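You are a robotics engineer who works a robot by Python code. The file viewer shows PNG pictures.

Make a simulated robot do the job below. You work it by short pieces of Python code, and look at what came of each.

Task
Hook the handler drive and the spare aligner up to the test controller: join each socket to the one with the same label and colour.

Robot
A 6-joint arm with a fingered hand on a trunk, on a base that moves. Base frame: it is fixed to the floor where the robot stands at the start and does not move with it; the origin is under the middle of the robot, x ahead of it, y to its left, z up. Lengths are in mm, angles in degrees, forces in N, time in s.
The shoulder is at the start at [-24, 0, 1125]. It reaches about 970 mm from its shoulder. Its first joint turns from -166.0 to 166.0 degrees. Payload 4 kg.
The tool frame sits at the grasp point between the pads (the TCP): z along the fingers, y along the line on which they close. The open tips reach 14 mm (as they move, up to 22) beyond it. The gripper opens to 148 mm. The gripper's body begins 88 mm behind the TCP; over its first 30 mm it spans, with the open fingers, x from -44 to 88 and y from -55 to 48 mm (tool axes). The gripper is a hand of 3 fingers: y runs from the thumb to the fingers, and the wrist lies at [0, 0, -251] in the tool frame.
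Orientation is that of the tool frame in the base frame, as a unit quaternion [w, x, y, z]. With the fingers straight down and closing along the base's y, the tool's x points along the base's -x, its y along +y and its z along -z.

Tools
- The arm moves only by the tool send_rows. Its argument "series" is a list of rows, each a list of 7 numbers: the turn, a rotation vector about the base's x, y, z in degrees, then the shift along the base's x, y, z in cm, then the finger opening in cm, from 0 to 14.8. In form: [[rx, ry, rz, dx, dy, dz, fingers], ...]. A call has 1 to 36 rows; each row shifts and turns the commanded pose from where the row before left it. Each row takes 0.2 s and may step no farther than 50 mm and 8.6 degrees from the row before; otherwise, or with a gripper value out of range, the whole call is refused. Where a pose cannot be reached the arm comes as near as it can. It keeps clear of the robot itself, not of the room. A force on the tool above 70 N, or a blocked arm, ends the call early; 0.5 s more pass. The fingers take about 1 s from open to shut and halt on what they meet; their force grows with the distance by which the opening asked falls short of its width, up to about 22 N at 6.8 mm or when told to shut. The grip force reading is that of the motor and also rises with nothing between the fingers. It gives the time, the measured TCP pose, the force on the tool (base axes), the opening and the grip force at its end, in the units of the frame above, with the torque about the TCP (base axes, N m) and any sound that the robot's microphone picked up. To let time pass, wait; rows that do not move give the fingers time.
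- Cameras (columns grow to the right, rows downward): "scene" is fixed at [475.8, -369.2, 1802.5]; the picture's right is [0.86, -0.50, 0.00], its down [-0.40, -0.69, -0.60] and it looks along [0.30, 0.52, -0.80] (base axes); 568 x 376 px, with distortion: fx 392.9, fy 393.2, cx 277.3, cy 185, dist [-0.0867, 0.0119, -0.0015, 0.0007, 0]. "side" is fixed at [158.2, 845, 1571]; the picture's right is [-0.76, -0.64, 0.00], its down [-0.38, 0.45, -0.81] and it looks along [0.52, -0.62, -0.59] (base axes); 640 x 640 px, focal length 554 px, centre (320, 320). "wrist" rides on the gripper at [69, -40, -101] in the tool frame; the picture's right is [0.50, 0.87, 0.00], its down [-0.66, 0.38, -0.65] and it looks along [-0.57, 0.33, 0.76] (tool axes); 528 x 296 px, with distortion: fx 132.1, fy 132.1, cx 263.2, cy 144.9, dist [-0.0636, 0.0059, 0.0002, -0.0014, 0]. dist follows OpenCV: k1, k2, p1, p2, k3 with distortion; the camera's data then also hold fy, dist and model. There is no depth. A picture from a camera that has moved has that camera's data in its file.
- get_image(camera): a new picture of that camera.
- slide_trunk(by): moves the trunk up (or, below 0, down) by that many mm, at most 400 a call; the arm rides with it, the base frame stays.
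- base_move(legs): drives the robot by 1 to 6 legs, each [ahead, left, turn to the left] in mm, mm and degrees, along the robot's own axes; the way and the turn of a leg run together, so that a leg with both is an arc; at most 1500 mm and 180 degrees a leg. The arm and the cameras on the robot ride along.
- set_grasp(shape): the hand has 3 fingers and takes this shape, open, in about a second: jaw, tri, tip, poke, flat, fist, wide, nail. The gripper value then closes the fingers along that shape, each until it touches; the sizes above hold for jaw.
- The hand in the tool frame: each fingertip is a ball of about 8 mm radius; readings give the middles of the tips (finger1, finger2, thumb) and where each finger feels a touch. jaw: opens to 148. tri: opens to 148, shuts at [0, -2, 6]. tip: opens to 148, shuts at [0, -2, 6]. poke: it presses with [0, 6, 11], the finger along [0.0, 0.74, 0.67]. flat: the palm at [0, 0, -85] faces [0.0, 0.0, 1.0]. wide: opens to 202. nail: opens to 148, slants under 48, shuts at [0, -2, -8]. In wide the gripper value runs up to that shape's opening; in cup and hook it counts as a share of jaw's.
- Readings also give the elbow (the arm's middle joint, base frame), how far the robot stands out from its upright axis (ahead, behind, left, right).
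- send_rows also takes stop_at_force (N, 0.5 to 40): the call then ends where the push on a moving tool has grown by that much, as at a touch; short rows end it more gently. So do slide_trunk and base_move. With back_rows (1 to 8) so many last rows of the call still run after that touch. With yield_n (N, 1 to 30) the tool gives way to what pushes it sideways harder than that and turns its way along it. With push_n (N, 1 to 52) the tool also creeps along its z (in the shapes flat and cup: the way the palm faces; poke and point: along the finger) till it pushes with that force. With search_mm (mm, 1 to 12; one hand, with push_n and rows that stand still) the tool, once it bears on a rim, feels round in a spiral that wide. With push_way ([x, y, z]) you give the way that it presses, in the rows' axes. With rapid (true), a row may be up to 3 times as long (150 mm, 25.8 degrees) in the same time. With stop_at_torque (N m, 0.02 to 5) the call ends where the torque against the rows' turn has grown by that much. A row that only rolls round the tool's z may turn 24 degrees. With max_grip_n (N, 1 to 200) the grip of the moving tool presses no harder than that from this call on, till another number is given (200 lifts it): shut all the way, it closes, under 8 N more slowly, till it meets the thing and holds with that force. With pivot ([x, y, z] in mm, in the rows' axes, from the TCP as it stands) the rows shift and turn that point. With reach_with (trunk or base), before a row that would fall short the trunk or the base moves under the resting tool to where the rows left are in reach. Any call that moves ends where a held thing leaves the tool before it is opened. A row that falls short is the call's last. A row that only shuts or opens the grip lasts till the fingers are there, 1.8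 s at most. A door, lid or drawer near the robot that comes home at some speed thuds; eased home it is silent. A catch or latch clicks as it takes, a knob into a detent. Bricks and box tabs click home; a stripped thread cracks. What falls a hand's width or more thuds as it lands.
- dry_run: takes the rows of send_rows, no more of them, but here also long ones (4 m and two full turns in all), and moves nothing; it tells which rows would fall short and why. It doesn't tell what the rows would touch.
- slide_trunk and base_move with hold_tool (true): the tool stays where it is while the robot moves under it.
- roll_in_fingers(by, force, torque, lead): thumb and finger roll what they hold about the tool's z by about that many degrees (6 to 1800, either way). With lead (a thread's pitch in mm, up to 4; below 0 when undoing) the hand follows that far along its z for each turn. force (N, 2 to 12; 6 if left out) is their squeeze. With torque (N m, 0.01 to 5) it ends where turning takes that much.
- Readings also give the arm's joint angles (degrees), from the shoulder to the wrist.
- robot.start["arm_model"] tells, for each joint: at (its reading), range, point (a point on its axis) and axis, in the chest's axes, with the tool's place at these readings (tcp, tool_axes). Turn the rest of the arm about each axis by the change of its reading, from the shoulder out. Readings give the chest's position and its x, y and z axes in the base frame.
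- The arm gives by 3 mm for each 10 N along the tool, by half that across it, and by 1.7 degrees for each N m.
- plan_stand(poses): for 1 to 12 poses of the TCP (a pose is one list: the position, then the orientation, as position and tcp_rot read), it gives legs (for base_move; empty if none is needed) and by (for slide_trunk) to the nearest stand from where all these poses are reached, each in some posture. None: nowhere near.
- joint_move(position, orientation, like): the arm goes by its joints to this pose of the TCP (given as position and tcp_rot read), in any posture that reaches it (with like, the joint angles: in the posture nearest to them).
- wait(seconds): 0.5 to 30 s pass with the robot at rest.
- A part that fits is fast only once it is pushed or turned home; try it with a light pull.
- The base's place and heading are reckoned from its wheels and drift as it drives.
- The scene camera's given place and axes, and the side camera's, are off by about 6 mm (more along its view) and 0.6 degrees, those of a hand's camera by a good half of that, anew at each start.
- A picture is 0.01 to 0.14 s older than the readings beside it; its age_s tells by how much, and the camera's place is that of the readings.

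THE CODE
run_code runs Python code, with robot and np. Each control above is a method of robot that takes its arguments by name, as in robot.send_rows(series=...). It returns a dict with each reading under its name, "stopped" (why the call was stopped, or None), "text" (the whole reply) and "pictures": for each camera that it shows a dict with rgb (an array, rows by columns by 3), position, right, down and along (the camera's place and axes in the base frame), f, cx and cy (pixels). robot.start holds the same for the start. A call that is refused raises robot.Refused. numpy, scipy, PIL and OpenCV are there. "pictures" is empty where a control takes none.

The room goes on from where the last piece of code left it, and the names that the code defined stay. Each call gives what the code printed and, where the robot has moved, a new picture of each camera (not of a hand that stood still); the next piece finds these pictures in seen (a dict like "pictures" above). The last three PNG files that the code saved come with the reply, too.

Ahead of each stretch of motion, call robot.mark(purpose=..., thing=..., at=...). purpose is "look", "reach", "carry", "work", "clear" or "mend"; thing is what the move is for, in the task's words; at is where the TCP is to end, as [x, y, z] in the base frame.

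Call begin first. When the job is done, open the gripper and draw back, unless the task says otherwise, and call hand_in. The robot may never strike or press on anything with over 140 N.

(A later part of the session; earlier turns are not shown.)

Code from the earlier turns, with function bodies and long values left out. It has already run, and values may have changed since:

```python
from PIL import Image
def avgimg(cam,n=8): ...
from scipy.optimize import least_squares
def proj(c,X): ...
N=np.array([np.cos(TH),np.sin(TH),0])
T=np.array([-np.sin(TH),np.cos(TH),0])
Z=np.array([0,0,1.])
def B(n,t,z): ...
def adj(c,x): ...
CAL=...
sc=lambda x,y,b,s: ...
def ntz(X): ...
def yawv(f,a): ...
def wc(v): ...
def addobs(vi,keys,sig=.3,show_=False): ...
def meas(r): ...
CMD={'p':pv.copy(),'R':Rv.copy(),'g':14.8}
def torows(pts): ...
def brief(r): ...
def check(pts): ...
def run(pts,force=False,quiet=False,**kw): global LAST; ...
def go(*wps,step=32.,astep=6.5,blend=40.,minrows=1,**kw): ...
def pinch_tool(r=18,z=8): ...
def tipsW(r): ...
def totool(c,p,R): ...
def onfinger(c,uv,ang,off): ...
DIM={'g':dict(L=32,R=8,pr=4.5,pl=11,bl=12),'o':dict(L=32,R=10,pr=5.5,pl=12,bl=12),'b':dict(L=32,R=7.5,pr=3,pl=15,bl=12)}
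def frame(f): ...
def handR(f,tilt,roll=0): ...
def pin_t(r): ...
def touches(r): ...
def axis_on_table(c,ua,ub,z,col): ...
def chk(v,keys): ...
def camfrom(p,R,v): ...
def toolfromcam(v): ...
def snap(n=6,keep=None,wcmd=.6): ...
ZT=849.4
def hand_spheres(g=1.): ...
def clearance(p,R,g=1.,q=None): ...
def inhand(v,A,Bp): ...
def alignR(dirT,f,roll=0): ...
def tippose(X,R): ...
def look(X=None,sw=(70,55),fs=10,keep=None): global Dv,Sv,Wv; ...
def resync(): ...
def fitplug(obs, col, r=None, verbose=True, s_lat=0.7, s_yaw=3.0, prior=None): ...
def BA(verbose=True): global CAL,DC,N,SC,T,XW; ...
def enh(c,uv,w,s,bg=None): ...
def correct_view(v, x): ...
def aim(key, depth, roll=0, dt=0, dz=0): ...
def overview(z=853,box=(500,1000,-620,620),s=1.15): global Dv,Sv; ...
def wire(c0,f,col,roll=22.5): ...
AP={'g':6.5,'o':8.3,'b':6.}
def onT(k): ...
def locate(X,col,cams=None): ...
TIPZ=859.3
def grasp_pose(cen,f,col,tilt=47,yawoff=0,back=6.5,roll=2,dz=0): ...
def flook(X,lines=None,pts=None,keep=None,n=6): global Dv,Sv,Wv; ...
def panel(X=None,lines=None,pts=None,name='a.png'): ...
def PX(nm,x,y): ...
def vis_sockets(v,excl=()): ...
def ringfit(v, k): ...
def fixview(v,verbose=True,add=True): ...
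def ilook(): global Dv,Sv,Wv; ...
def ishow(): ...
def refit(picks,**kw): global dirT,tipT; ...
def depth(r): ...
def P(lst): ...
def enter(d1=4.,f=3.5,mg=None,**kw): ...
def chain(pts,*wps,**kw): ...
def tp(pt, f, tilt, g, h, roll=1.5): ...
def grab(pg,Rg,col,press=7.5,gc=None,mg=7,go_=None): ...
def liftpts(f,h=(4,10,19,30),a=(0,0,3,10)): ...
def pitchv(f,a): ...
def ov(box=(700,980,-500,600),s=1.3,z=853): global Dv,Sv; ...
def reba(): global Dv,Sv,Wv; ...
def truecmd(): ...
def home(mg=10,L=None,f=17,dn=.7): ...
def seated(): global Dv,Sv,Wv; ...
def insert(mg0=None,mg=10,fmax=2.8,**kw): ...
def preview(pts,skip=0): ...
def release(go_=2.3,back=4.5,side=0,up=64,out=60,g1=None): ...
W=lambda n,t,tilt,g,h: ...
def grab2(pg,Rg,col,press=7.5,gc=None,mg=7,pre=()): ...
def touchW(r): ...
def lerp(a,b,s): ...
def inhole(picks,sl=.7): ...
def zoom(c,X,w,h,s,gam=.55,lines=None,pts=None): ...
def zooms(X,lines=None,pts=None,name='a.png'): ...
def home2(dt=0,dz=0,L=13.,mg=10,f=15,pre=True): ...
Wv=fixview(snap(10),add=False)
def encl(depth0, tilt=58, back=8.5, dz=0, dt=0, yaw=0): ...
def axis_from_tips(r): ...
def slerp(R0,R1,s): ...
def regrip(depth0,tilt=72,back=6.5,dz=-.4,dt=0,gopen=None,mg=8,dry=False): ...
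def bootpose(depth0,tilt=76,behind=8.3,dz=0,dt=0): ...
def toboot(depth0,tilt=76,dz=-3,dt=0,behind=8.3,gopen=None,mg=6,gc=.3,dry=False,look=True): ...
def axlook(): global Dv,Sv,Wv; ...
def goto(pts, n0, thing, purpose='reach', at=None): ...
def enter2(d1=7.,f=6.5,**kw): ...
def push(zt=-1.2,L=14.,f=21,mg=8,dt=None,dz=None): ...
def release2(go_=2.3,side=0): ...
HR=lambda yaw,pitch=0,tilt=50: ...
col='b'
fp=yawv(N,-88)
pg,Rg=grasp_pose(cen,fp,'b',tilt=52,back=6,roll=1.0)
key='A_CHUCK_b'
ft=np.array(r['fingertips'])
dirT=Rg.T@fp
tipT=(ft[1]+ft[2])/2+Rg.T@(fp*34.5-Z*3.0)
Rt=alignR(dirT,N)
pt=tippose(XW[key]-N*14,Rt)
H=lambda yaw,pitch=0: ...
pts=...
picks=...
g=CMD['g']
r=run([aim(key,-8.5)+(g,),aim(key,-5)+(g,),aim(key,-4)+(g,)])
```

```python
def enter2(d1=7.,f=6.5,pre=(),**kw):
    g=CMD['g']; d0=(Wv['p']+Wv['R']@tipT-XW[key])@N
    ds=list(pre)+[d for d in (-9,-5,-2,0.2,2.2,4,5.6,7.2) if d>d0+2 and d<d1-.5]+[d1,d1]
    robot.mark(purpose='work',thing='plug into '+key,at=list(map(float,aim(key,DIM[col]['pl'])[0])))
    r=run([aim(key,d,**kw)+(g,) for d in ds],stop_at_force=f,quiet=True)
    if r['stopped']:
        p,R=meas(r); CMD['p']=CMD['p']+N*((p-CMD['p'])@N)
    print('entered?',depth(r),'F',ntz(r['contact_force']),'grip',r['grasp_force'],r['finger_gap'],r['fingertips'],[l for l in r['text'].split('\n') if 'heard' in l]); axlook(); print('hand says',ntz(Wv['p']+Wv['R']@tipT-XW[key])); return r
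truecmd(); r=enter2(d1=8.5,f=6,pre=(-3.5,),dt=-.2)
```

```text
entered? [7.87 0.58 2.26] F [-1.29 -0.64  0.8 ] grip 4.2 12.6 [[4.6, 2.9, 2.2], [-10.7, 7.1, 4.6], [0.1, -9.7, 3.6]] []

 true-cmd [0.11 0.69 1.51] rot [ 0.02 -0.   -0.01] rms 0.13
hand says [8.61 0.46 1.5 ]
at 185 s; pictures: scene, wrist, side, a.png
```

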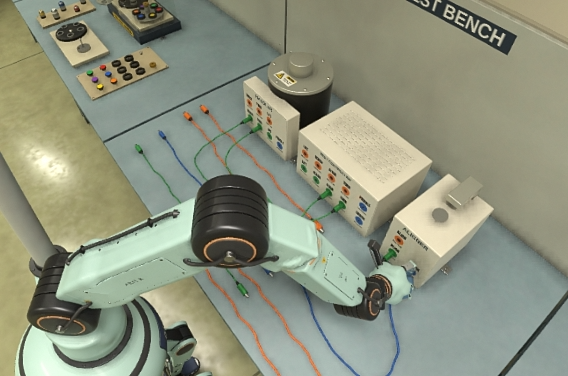

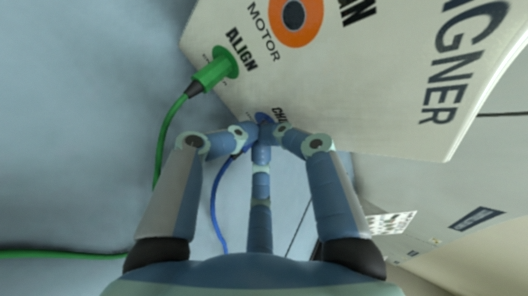

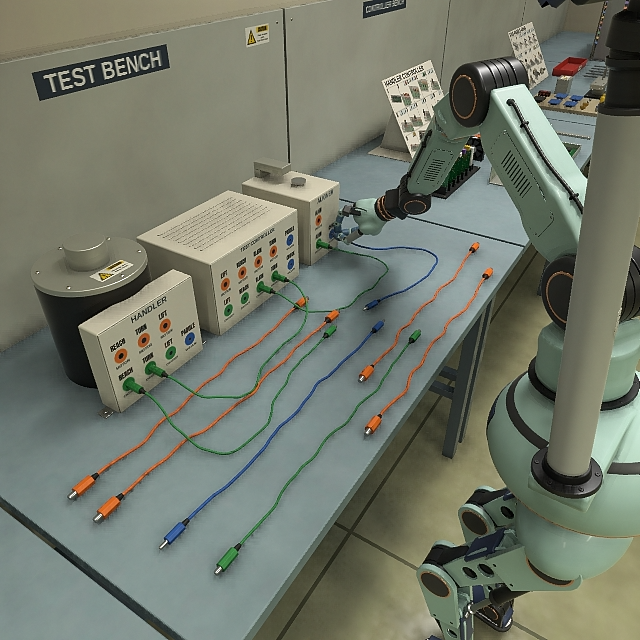

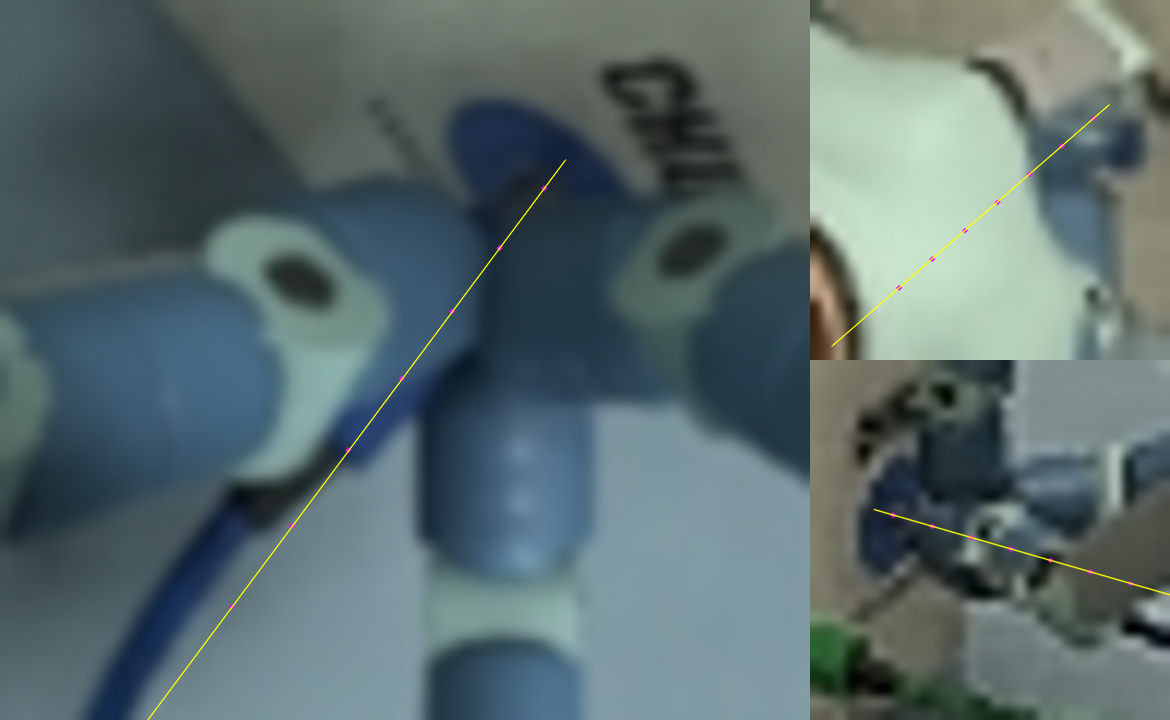

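```python
print(ntz(Wv['p']+np.array(r['fingertips'])@Wv['R'].T-XW[key]).round(1),touchW(r))
cams={'W':wc(Wv)}
picks=P([('W',54,243,513,.3),('W',42.5,322,447,.5)])
for tt in (-3,0,3):
    def res(x):
        tip=XW[key]+N*x[0]; f=N-T*tt/50-Z*x[1]/50; f/=np.linalg.norm(f)
        return np.concatenate([(proj(cams[a],tip-f*s)[0]-uv)/sg for a,s,uv,sg in picks])
    s=least_squares(res,[3,0]); print('rear t',tt,'depth %.1f rear z %.1f'%(s.x[0],s.x[1]),s.fun.round(1))
Wv=fixview(snap(12),add=False,verbose=False); Dv=adj(avgimg('side',8)[0],CAL['D'])
L=[np.array([XW[key]+N*5,XW[key]-N*80])]
Image.fromarray(np.hstack([zoom(wc(Wv),XW[key]-N*25,60,60,12,lines=L,pts=[XW[key]-N*d for d in range(0,70,10)]),zoom(Dv,XW[key]-N*45,45,45,16,gam=.75,lines=L,pts=[XW[key]-N*d for d in range(0,70,10)])])).save('b.png')
```

```text
[[-20.9   1.   17.4]
 [-25.9 -10.2   7.1]
 [-25.9   9.8   8.5]] [[929.8, -312.4, 897.6], [926.6, -301.0, 903.6]]
rear t -3 depth 2.7 rear z -13.3 [ 0.8  0.9 -1.7 -1.8]
rear t 0 depth 2.7 rear z -8.0 [ 0.5  1.1 -1.3 -2.3]
rear t 3 depth 1.9 rear z -2.9 [ 0.3  1.3 -1.  -2.7]

 true-cmd [0.11 0.69 1.5 ] rot [ 0.02 -0.   -0.01] rms 0.13
at 185 s; pictures: b.png
```

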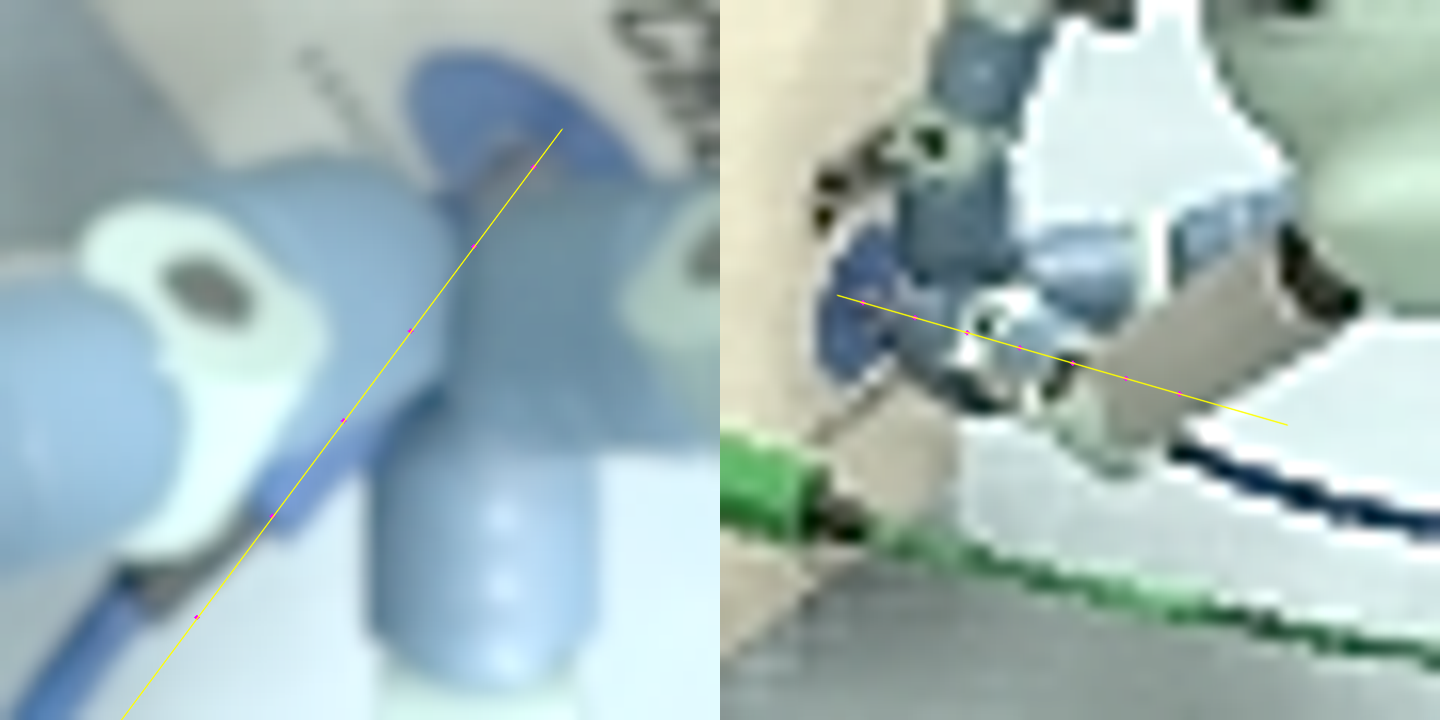

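```python
r=toboot(2.7,dz=-5.8,dt=.3,mg=5,gopen=2.3)
```

```text
shift [-25.49  -0.99 -18.11]
True 13.575212708595302 [ 32.  54. 103. -44. -66.  75.] ((30.7, 'A', 5), (18.2, 11))
t 187.5 ntz [ 899.29 -305.23  896.  ] err [-1.51  1.62  2.48] [ 0.06 -0.14  0.14] F [0.16 0.48 1.3 ] M [0.01, -0.04, -0.01] gap 7.5 4.7 q [32.5, 54.2, 0.0, 103.3, -43.6, -66.8, 74.4] 
  tips [[10.3, 5.4, 6.5], [-10.4, 5.2, 6.9], [0.5, -9.1, 5.6]] ['mean force: [-0.12, -0.58, 0.89]', 'touch: [[7.1, 3.9, 9.4], [-4.3, 1.9, 4.7], [0.1, -3.0, 5.2]]', "joints allow a turn about the tool's z of: [90.0, -240.0]"] stopped: None
[[910.4, -305.0, 901.6], [903.2, -309.0, 892.2], [904.0, -302.6, 893.4]]

 true-cmd [-1.49  0.86  0.42] rot [-0.02 -0.   -0.04] rms 0.71
tips [[-43.9, 1.7, 6.5], [-47.8, -8.5, -11.1], [-48.5, 9.3, -8.6]] circumcentre t,z [-0.4 -4. ] radius 10.7
at 188 s; pictures: scene, wrist, side, a.png
```

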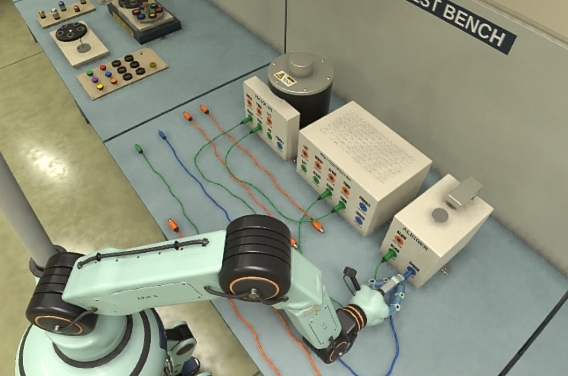

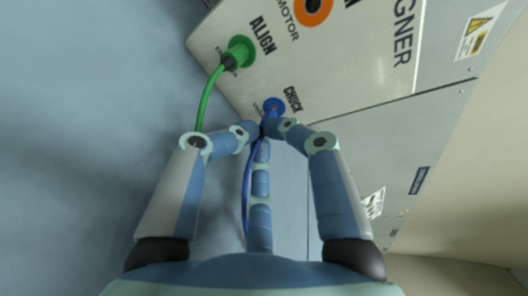

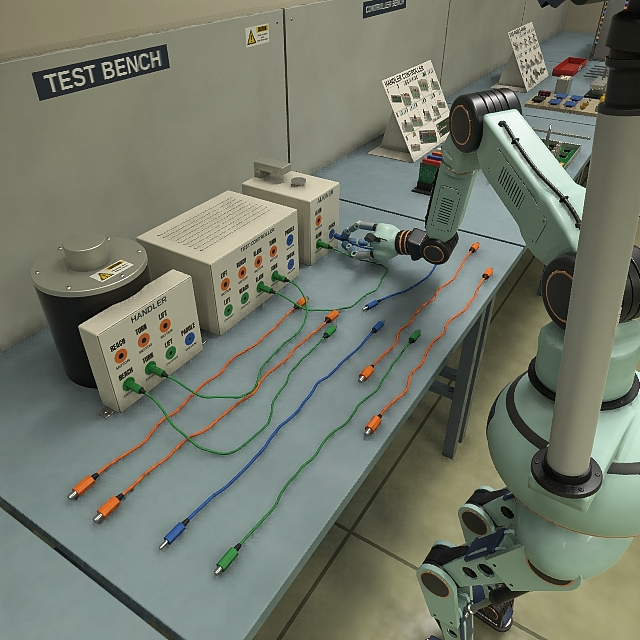

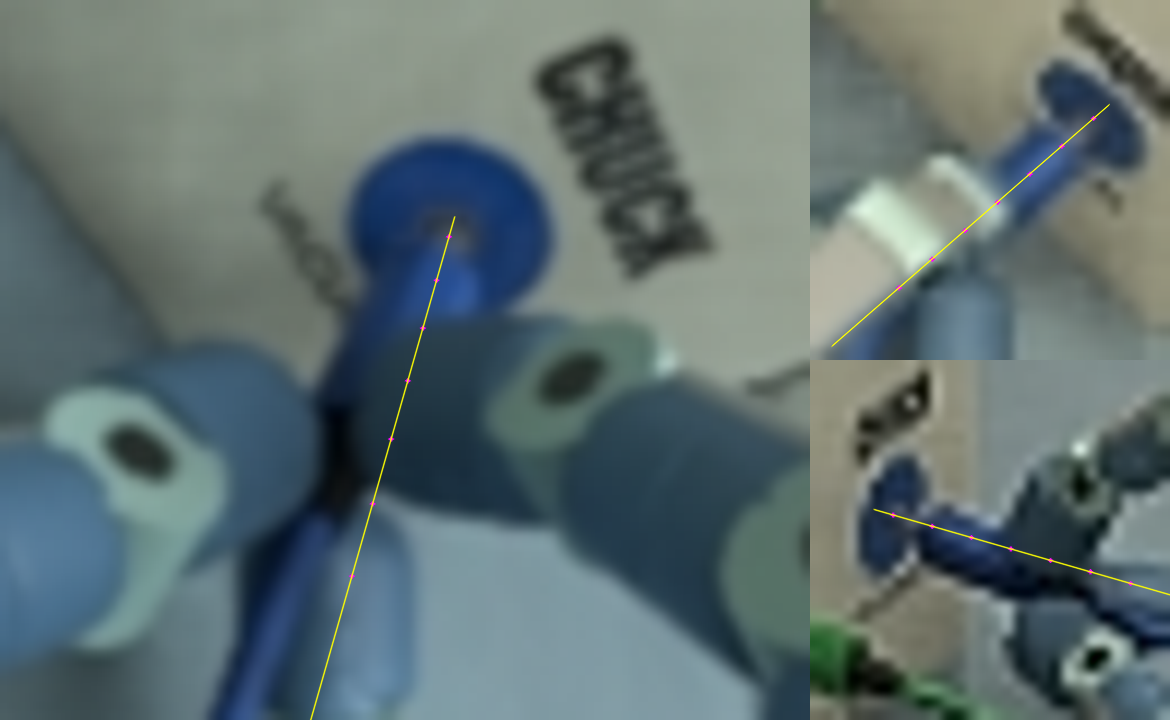

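```python
p0=CMD['p'].copy(); R0=CMD['R']; g=CMD['g']; o=Z*6.3-T*.5+N*2.5
r=run([(p0+o*.33,R0,g),(p0+o*.7,R0,g),(p0+o,R0,g),(p0+o,R0,g)],max_grip_n=7); print(touchW(r)); axlook(); axis_from_tips(r)
```

```text
t 188.5 ntz [ 902.59 -306.17  903.  ] err [-0.7   1.18  3.18] [ 0.06 -0.14  0.14] F [-2.29  0.2   0.  ] M [-0.03, -0.05, 0.0] gap 7.0 7.0 q [32.4, 53.3, 0.0, 103.4, -43.7, -66.1, 74.9] 
  tips [[9.1, 4.7, 5.1], [-9.7, 4.2, 6.6], [0.5, -9.1, 5.6]] ['touch: [[6.8, 4.1, 11.6], [-4.4, 2.3, 6.1], [0.0, -3.9, 5.3]]', "joints allow a turn about the tool's z of: [90.0, -240.0]"] stopped: None
[[915.8, -306.3, 907.9], [907.9, -310.3, 899.0], [907.3, -302.8, 899.8]]

 true-cmd [-1.57  1.19  0.95] rot [-0.02  0.01 -0.02] rms 0.93
tips [[-43.1, 1.5, 12.3], [-45.6, -7.5, -4.1], [-46.1, 9.1, -1.7]] circumcentre t,z [0.1 2.4] radius 10.0
at 189 s; pictures: scene, wrist, side, a.png
```

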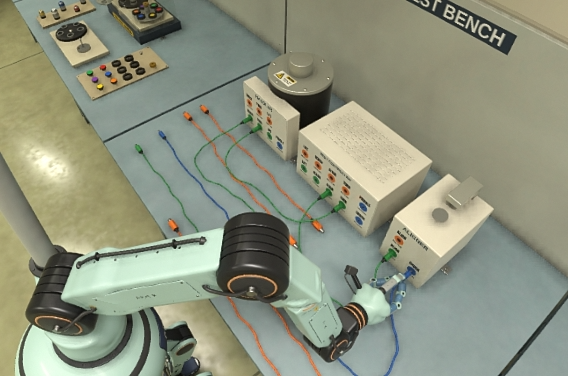

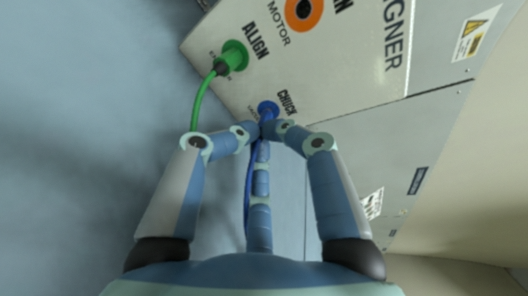

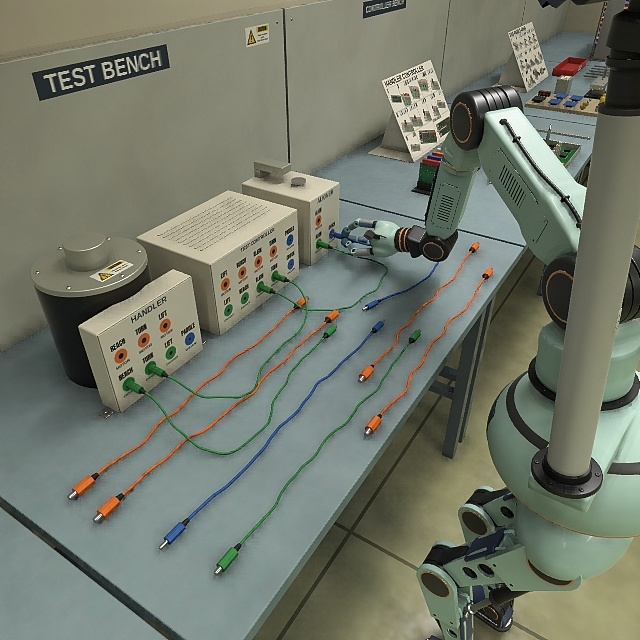

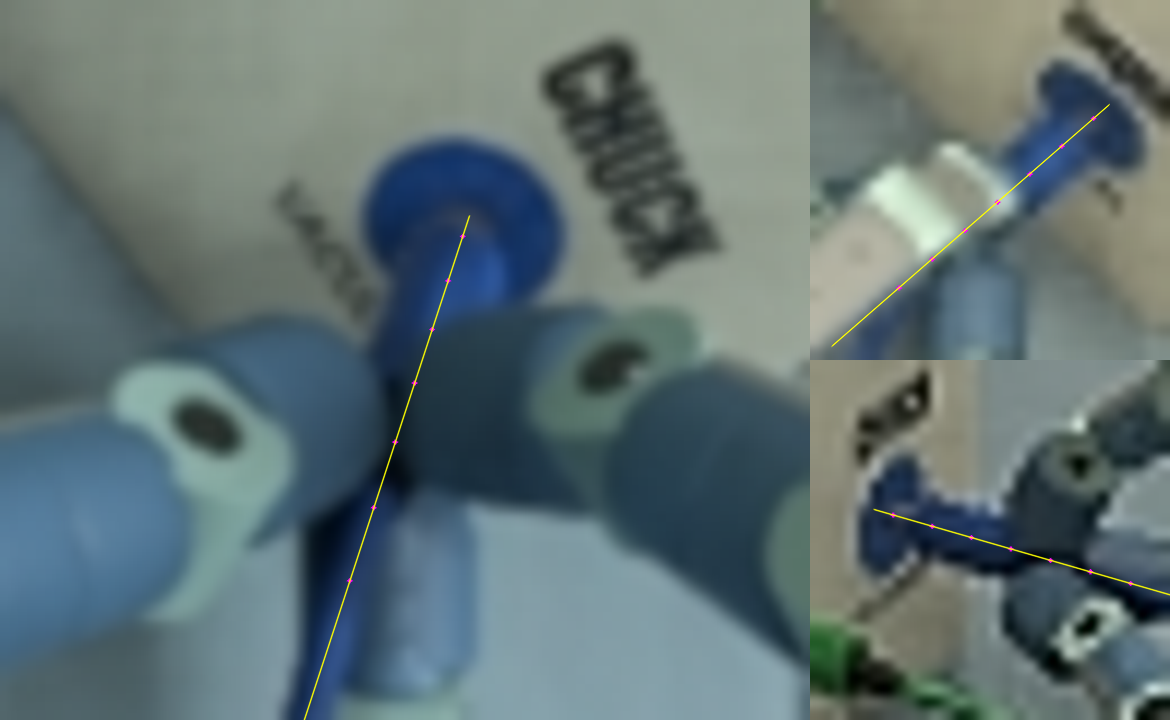

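```python
r=push(L=16,dt=-.4,dz=0,f=19)
```

```text
correct -0.4 0
t 190.7 ntz [ 911.24 -306.41  903.6 ] err [-8.06  1.34  3.78] [ 0.15 -0.28 -0.09] F [-18.1    1.19   3.4 ] M [0.06, -0.1, 0.03] gap 7.8 7.7 q [31.7, 53.8, 0.0, 101.6, -43.3, -65.0, 75.8] 
  tips [[7.9, 3.8, 4.0], [-9.6, 3.4, 5.4], [0.5, -9.1, 5.6]] ['touch: [[5.8, 1.7, 10.7], [-5.4, 0.7, 6.3], [-0.7, -4.7, 5.8]]', "joints allow a turn about the tool's z of: [90.0, -240.0]", 'heard: snap'] stopped: None
depth [-4.14  0.2   8.55] tips [[-35.1, 1.4, 14.0], [-37.4, -7.0, -1.3], [-36.6, 8.9, 1.1]]

 true-cmd [-3.16  1.29  1.73] rot [0.02 0.01 0.  ] rms 0.14
tips [[-30.2, 1.3, 11.9], [-32.5, -7.0, -3.3], [-31.7, 8.8, -0.9]] circumcentre t,z [0.2 2.6] radius 9.4
SNAP 6
at 191 s; pictures: scene, wrist, side, a.png
```

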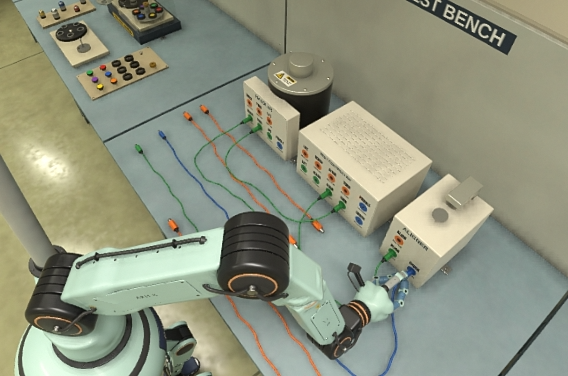

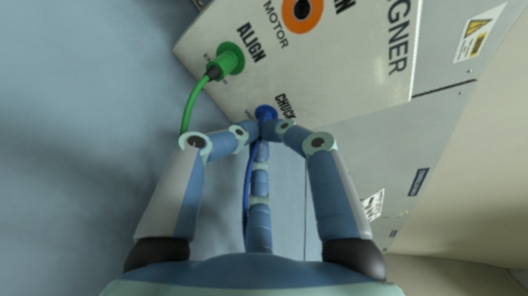

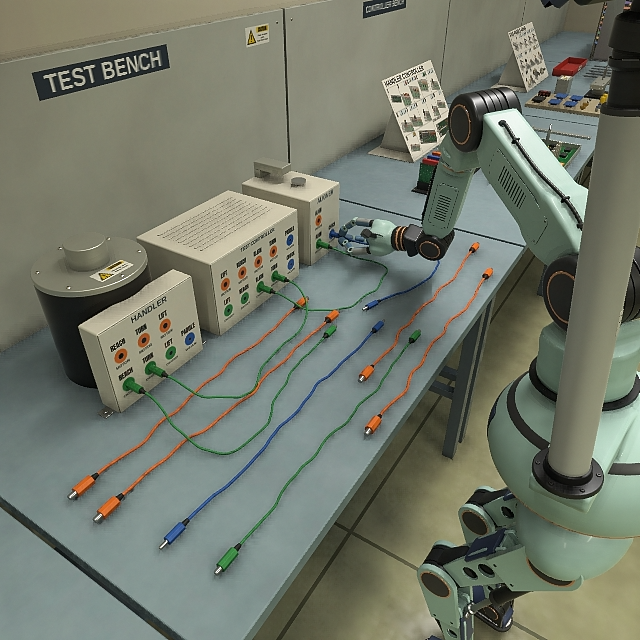

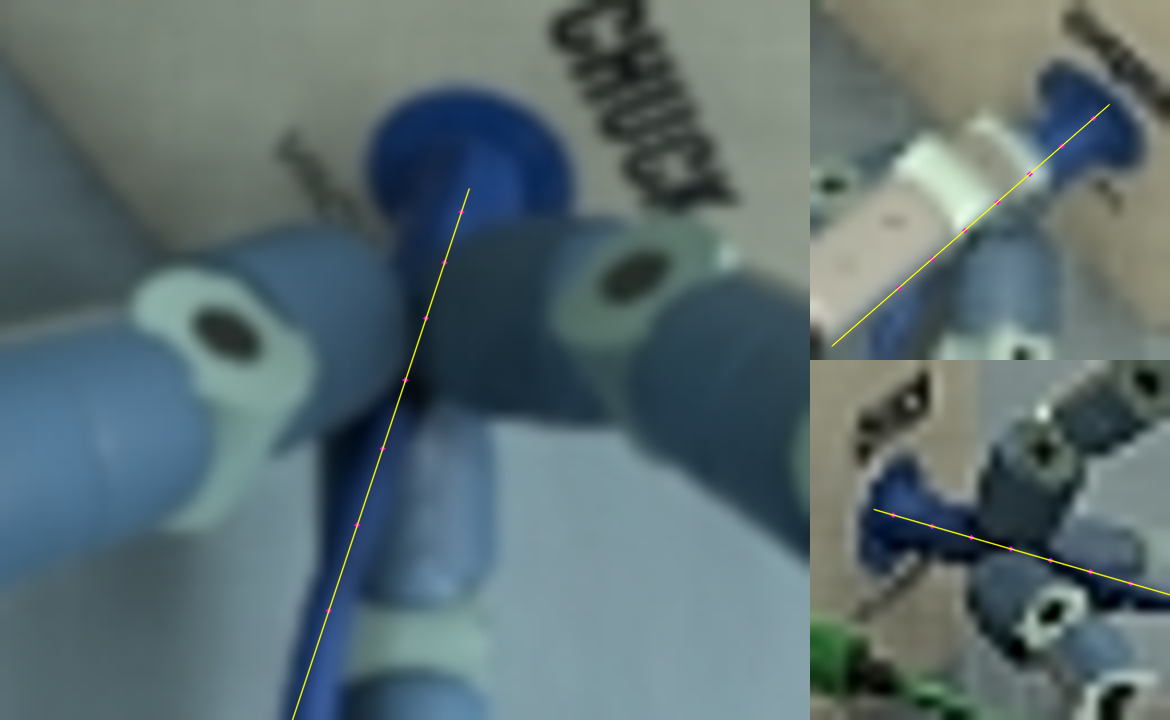

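```python
ov((620,880,-330,60),s=2.6)
```

```text
at 191 s; pictures: c.png
```

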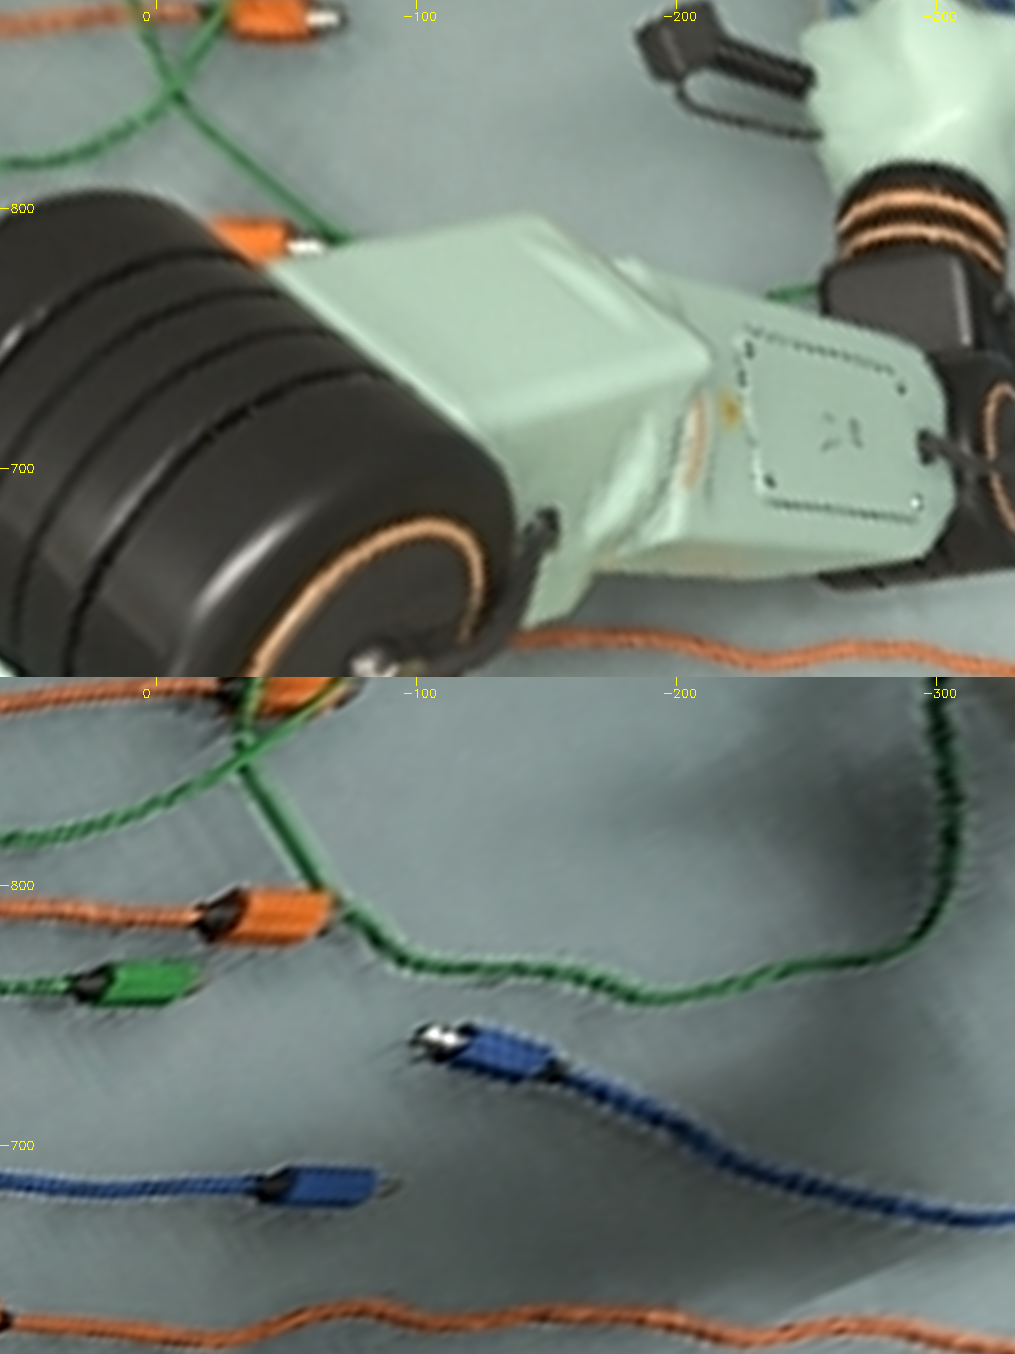

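```python
pts=release2(2.3); n0=len(pts)
cen=locate(B(735,-128,856),'b',cams=(Dv,)); print(ntz(cen)); cen=B(734.8,-128.5,ZT+AP['b']); fp=yawv(N,76)
pg,Rg=grasp_pose(cen,fp,'b',tilt=51,back=6,roll=1.0)
pts=chain(pts,(B(790,-230,975),HR(30,0,60),2.3),(pg+Z*45-fp*15,HR(70,0,51),2.3),(pg+Z*17,Rg,2.3),step=42,astep=7.5)
preview(pts)
run(pts[:n0+1],quiet=True)
r=goto(pts[n0+1:],0,'blue CHUCK lead, controller end',at=pg); print(ntz(tipsW(r)))
flook(cen,lines=wire(cen,fp,col),pts=[np.r_[x[:2],TIPZ] for x in tipsW(r)[1:]])
```

```text
[ 733.51 -129.71  856.2 ] 
[ 733.51 -129.71  855.4 ]
rows 19 ok True dq 9 qmin [  32.   35.  100. -128.  -70.   76.] qmax [ 41.  54. 112. -44. -62.  93.] box (21.6, 'A', 5) end ((174.7, 'A', 11), (17.0, 9)) table (17.0, 9)
t 195.4 ntz [ 734.2  -132.13  889.6 ] err [0.74 2.42 1.95] [0.   0.1  0.12] F [-0.21 -0.07 -1.  ] M [0.02, 0.01, -0.02] gap 22.7 0.1 q [32.3, 44.4, 0.0, 100.6, -128.0, -69.9, 86.7] 
  tips [[16.8, 10.7, 5.9], [-16.9, 10.2, 6.5], [0.0, -20.1, 5.6]] ["joints allow a turn about the tool's z of: [80.0, -260.0]"] stopped: None
[[ 739.37 -115.78  901.33]
 [ 750.54 -137.15  877.77]
 [ 716.62 -129.82  878.6 ]]
at 195 s; pictures: scene, wrist, side, a.png
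```

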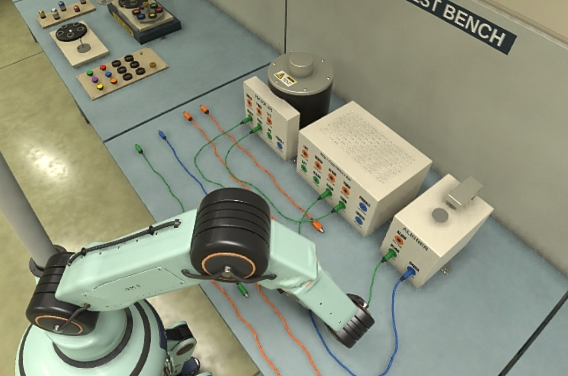

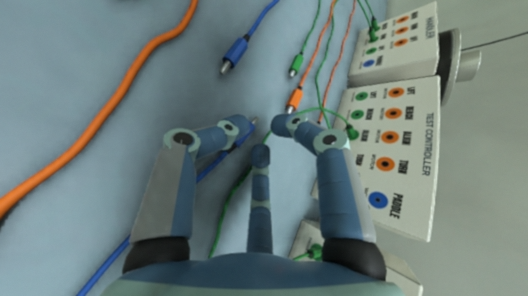

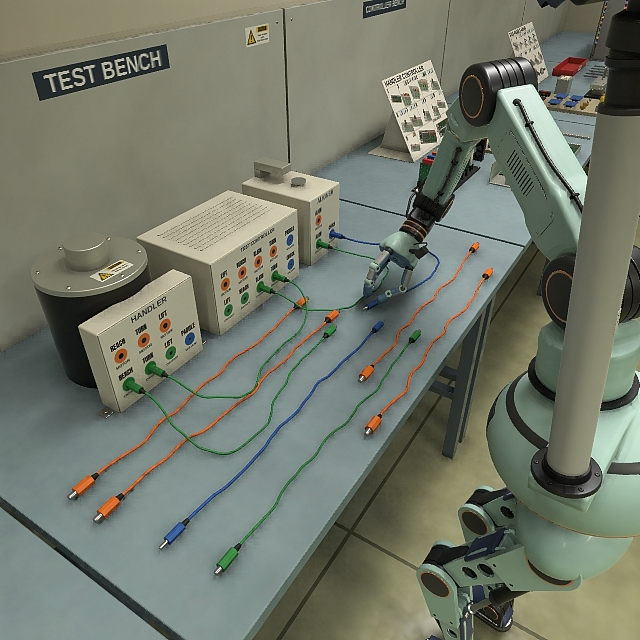

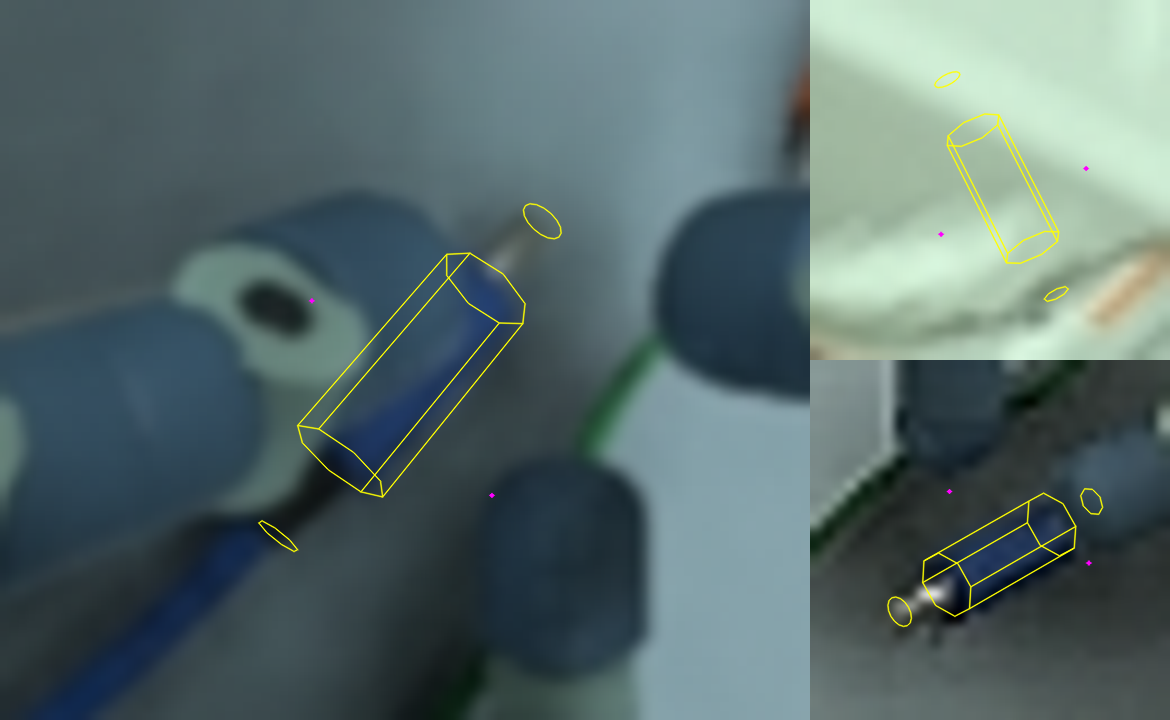

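```python
lf=yawv(fp,90); pg=pg+lf*1.2-fp*1.8; cen=cen+lf*1.0-fp*1.2
r=grab(pg,Rg,col,press=8.5); print(touchW(r))
flook(cen,lines=wire(cen,fp,col))
```

```text
t 197.2 ntz [ 731.13 -134.04  866.6 ] err [-0.73  1.96  4.45] [0.17 0.2  0.  ] F [-2.89  3.31  8.6 ] M [0.1, 0.14, -0.03] gap 12.2 6.5 q [32.5, 47.5, 0.0, 99.4, -127.6, -69.0, 85.2] 
  tips [[6.2, 4.0, 3.5], [-10.4, 8.9, 6.1], [0.1, -13.4, 6.1]] ['touch: [[1.6, 5.6, 11.5], [-7.9, 3.6, 6.4], [-4.2, -10.8, 9.9]]', "joints allow a turn about the tool's z of: [80.0, -250.0]"] stopped: None
tips [ 733.33 -127.02  870.13  743.95 -135.29  858.95  719.78 -130.6   857.87] pinch dist 24.6
[[737.8, -123.8, 862.6], [738.3, -133.9, 858.5], [724.3, -130.2, 853.5]]
at 197 s; pictures: scene, wrist, side, a.png
```

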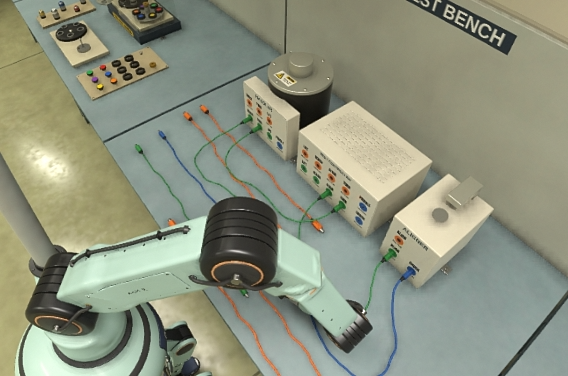

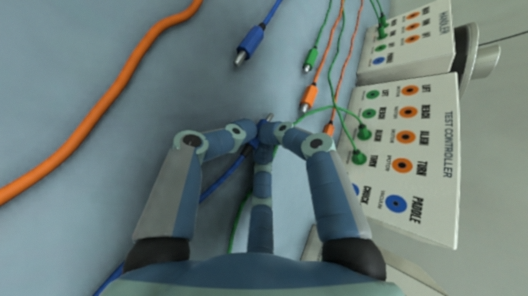

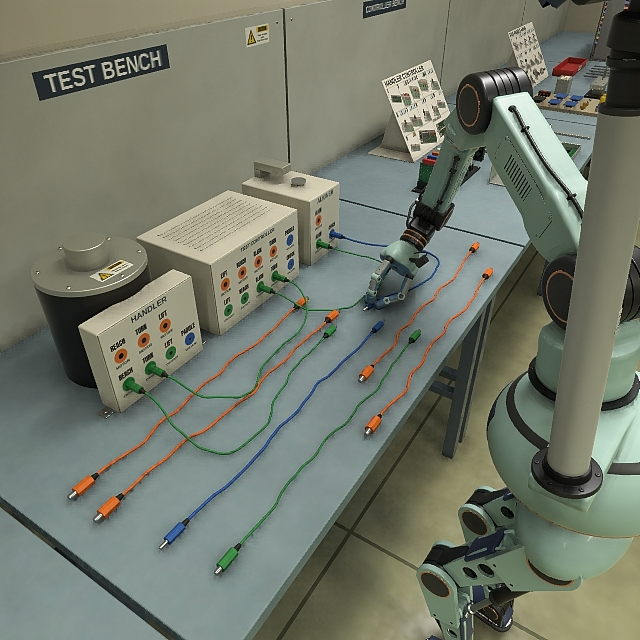

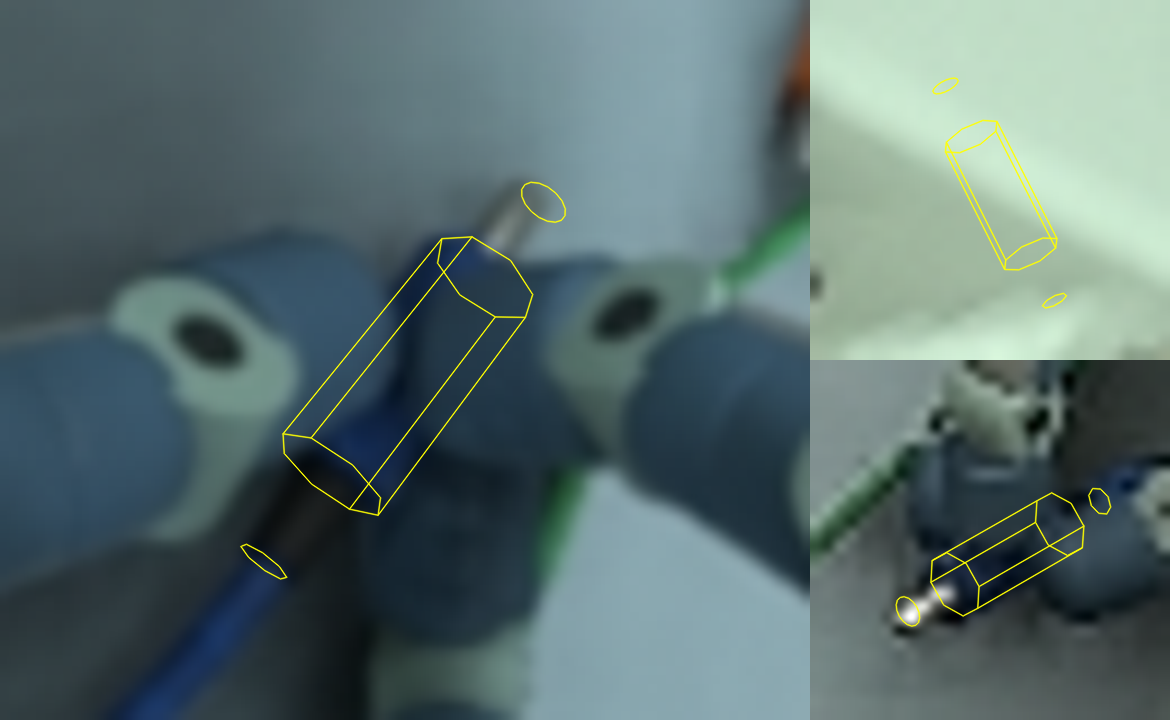

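```python
key='C_CHUCK_b'
def inhand(r,ahead,up=3.8):
    global tipT,dirT
    ft=np.array(r['fingertips']); dirT=Rg.T@fp; tipT=(ft[1]+ft[2])/2+Rg.T@(fp*ahead-Z*up)
inhand(r,35,4.2)
Rt=alignR(dirT,N); pt=tippose(XW[key]-N*12,Rt); g=CMD['g']
H=lambda yaw,pitch=0: HR(yaw,pitch,51)
pts=liftpts(fp,h=(4,10,19),a=(0,0,3))
pts=chain(pts,(B(785,-108,905),H(40,3),g),(pt-N*40+Z*3,alignR(dirT,yawv(N,5)),g),(pt,Rt,g),step=34,astep=7.5)
preview(pts)
r=goto(pts,0,'blue CHUCK lead to the controller','carry'); ilook()
```

```text
rows 17 ok True dq 10 qmin [  10.   33.   99. -128.  -69.   73.] qmax [ 33.  48. 125. -26. -33.  86.] box (24.8, 'C', 5) end ((24.8, 'C', 5), (41.8, 9)) table (-1.7, 9)
t 201.1 ntz [ 905.94 -115.76  910.7 ] err [1.84 3.2  1.16] [0.15 0.11 0.12] F [ 0.23 -0.54  0.3 ] M [0.02, -0.02, 0.01] gap 11.6 4.9 q [9.5, 34.3, 0.0, 117.9, -26.5, -32.4, 73.1] 
  tips [[6.2, 4.0, 3.5], [-10.4, 8.9, 6.1], [0.1, -13.4, 6.1]] ['touch: [[3.1, 4.1, 10.5], [-6.0, 3.7, 5.9], [-2.9, -7.7, 5.7]]', "joints allow a turn about the tool's z of: [100.0, -240.0]"] stopped: None
C_TURN_o [-1.18  0.21] 13.6 24; C_PADDLE_b [-1.57  0.5 ] 13.4 48; C_CHUCK_b [-1.49  0.06] 13.4 33; A_ALIGN_o [-1.97 -0.89] 15.2 24; 
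 true-cmd [ 1.16  1.46 -0.66] rot [-0.01  0.01 -0.01] rms 1.37
tip-socket [-10.84   1.53  -0.68] dir [ 1.  0. -0.]
at 201 s; pictures: scene, wrist, side, a.png, b.png
```

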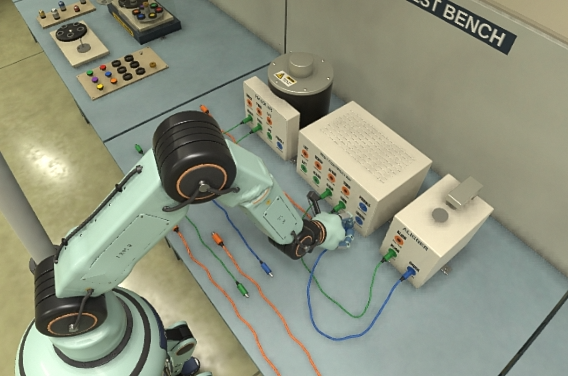

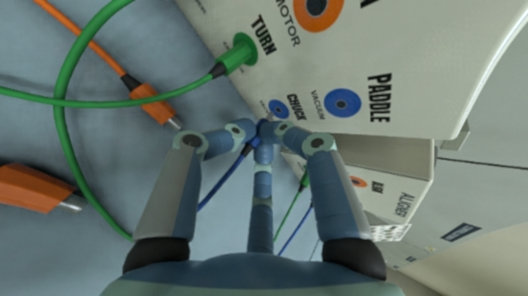

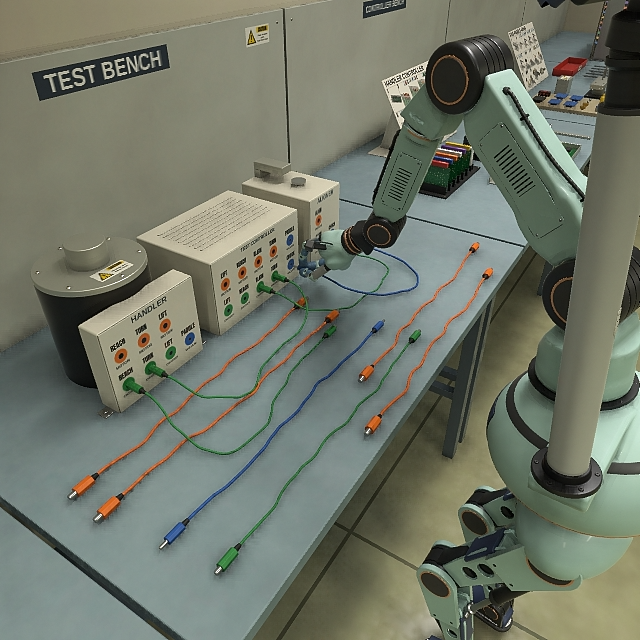

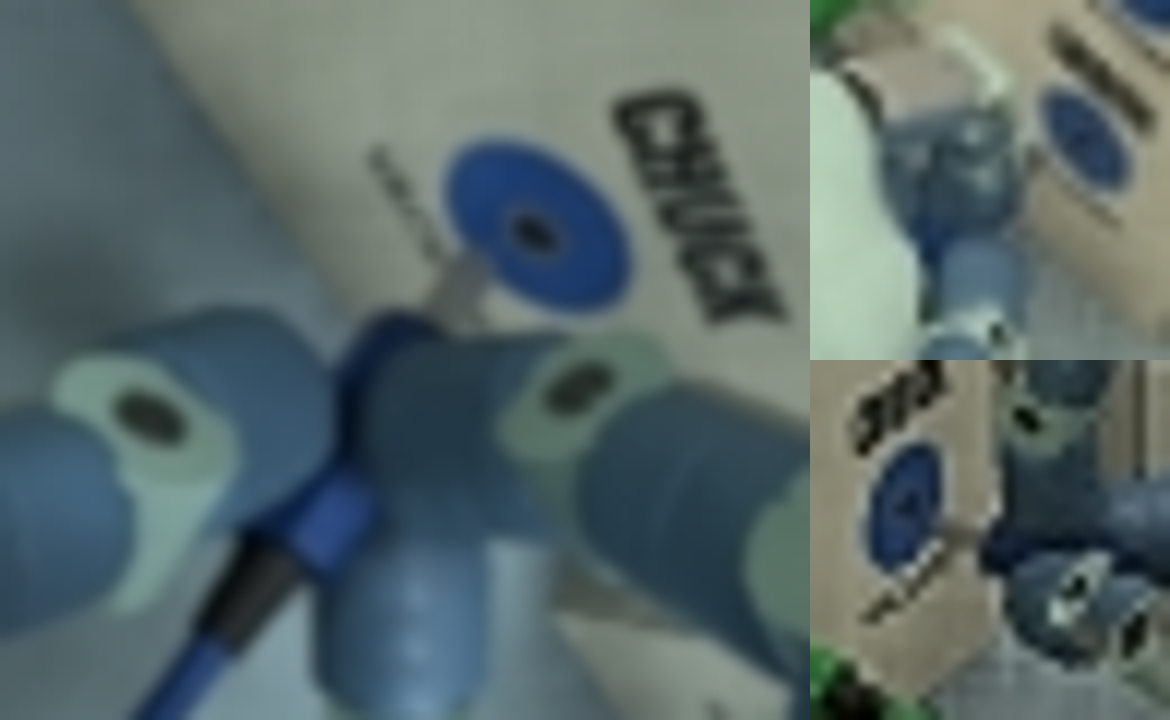

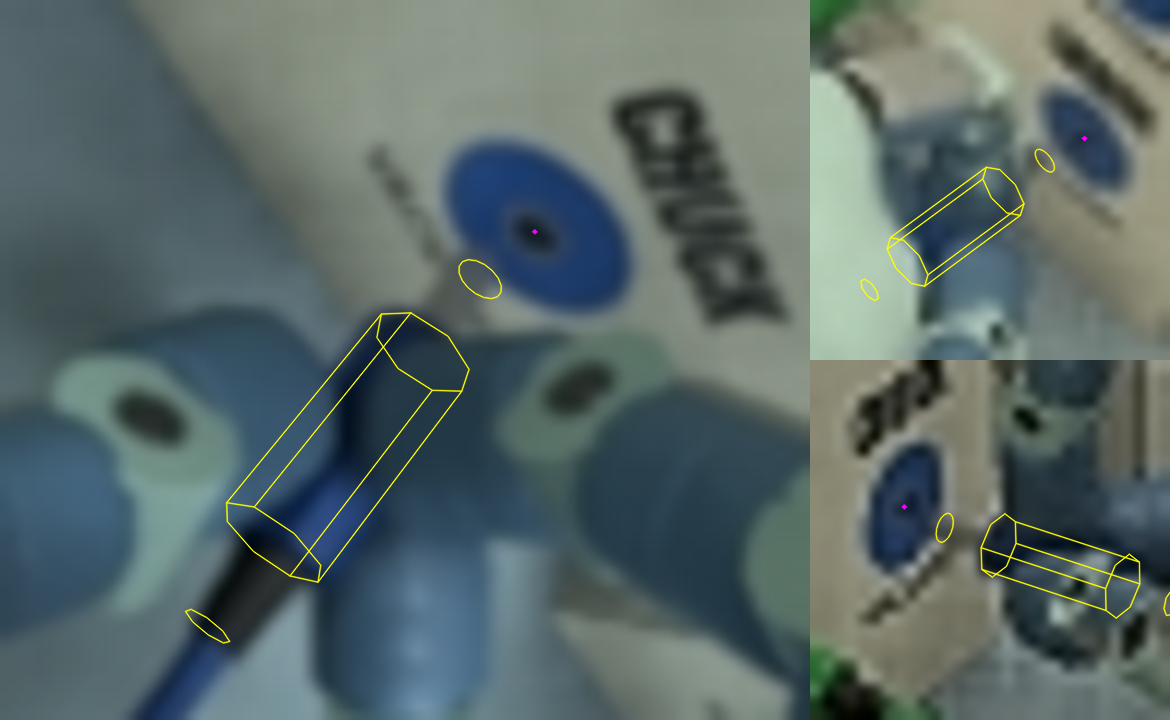

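```python
picks=P([('W',54,213,642,.3),('W',42.5,280,556,.4),('W',13,412,352,.6),('W',0,469,273,.4),('D',0,946,536,.4),('D',13,997,550,.6),('S',0,1040,157,.7)])
refit(picks); ishow()
```

```text
tip [11.3   5.35 35.01] tilt 52.7 yaw -2.8 pinch behind tip 34.0 lat -0.0 up 3.1 res [ 0.7  0.2 -1.2 -0.6  0.4  0.1 -0.3  0.3 -0.4 -0.7  0.4 -0.4 -0.6  0.1 -0.   0.7 -0.3] 
 world tip [ 940.31 -116.42  896.52] dir [ 1.    0.05 -0.03]
tip-socket [-12.02   3.25  -0.64]
tip-socket [-12.02   3.25  -0.64] dir [ 1.    0.05 -0.03]
at 201 s; pictures: a.png, b.png
```

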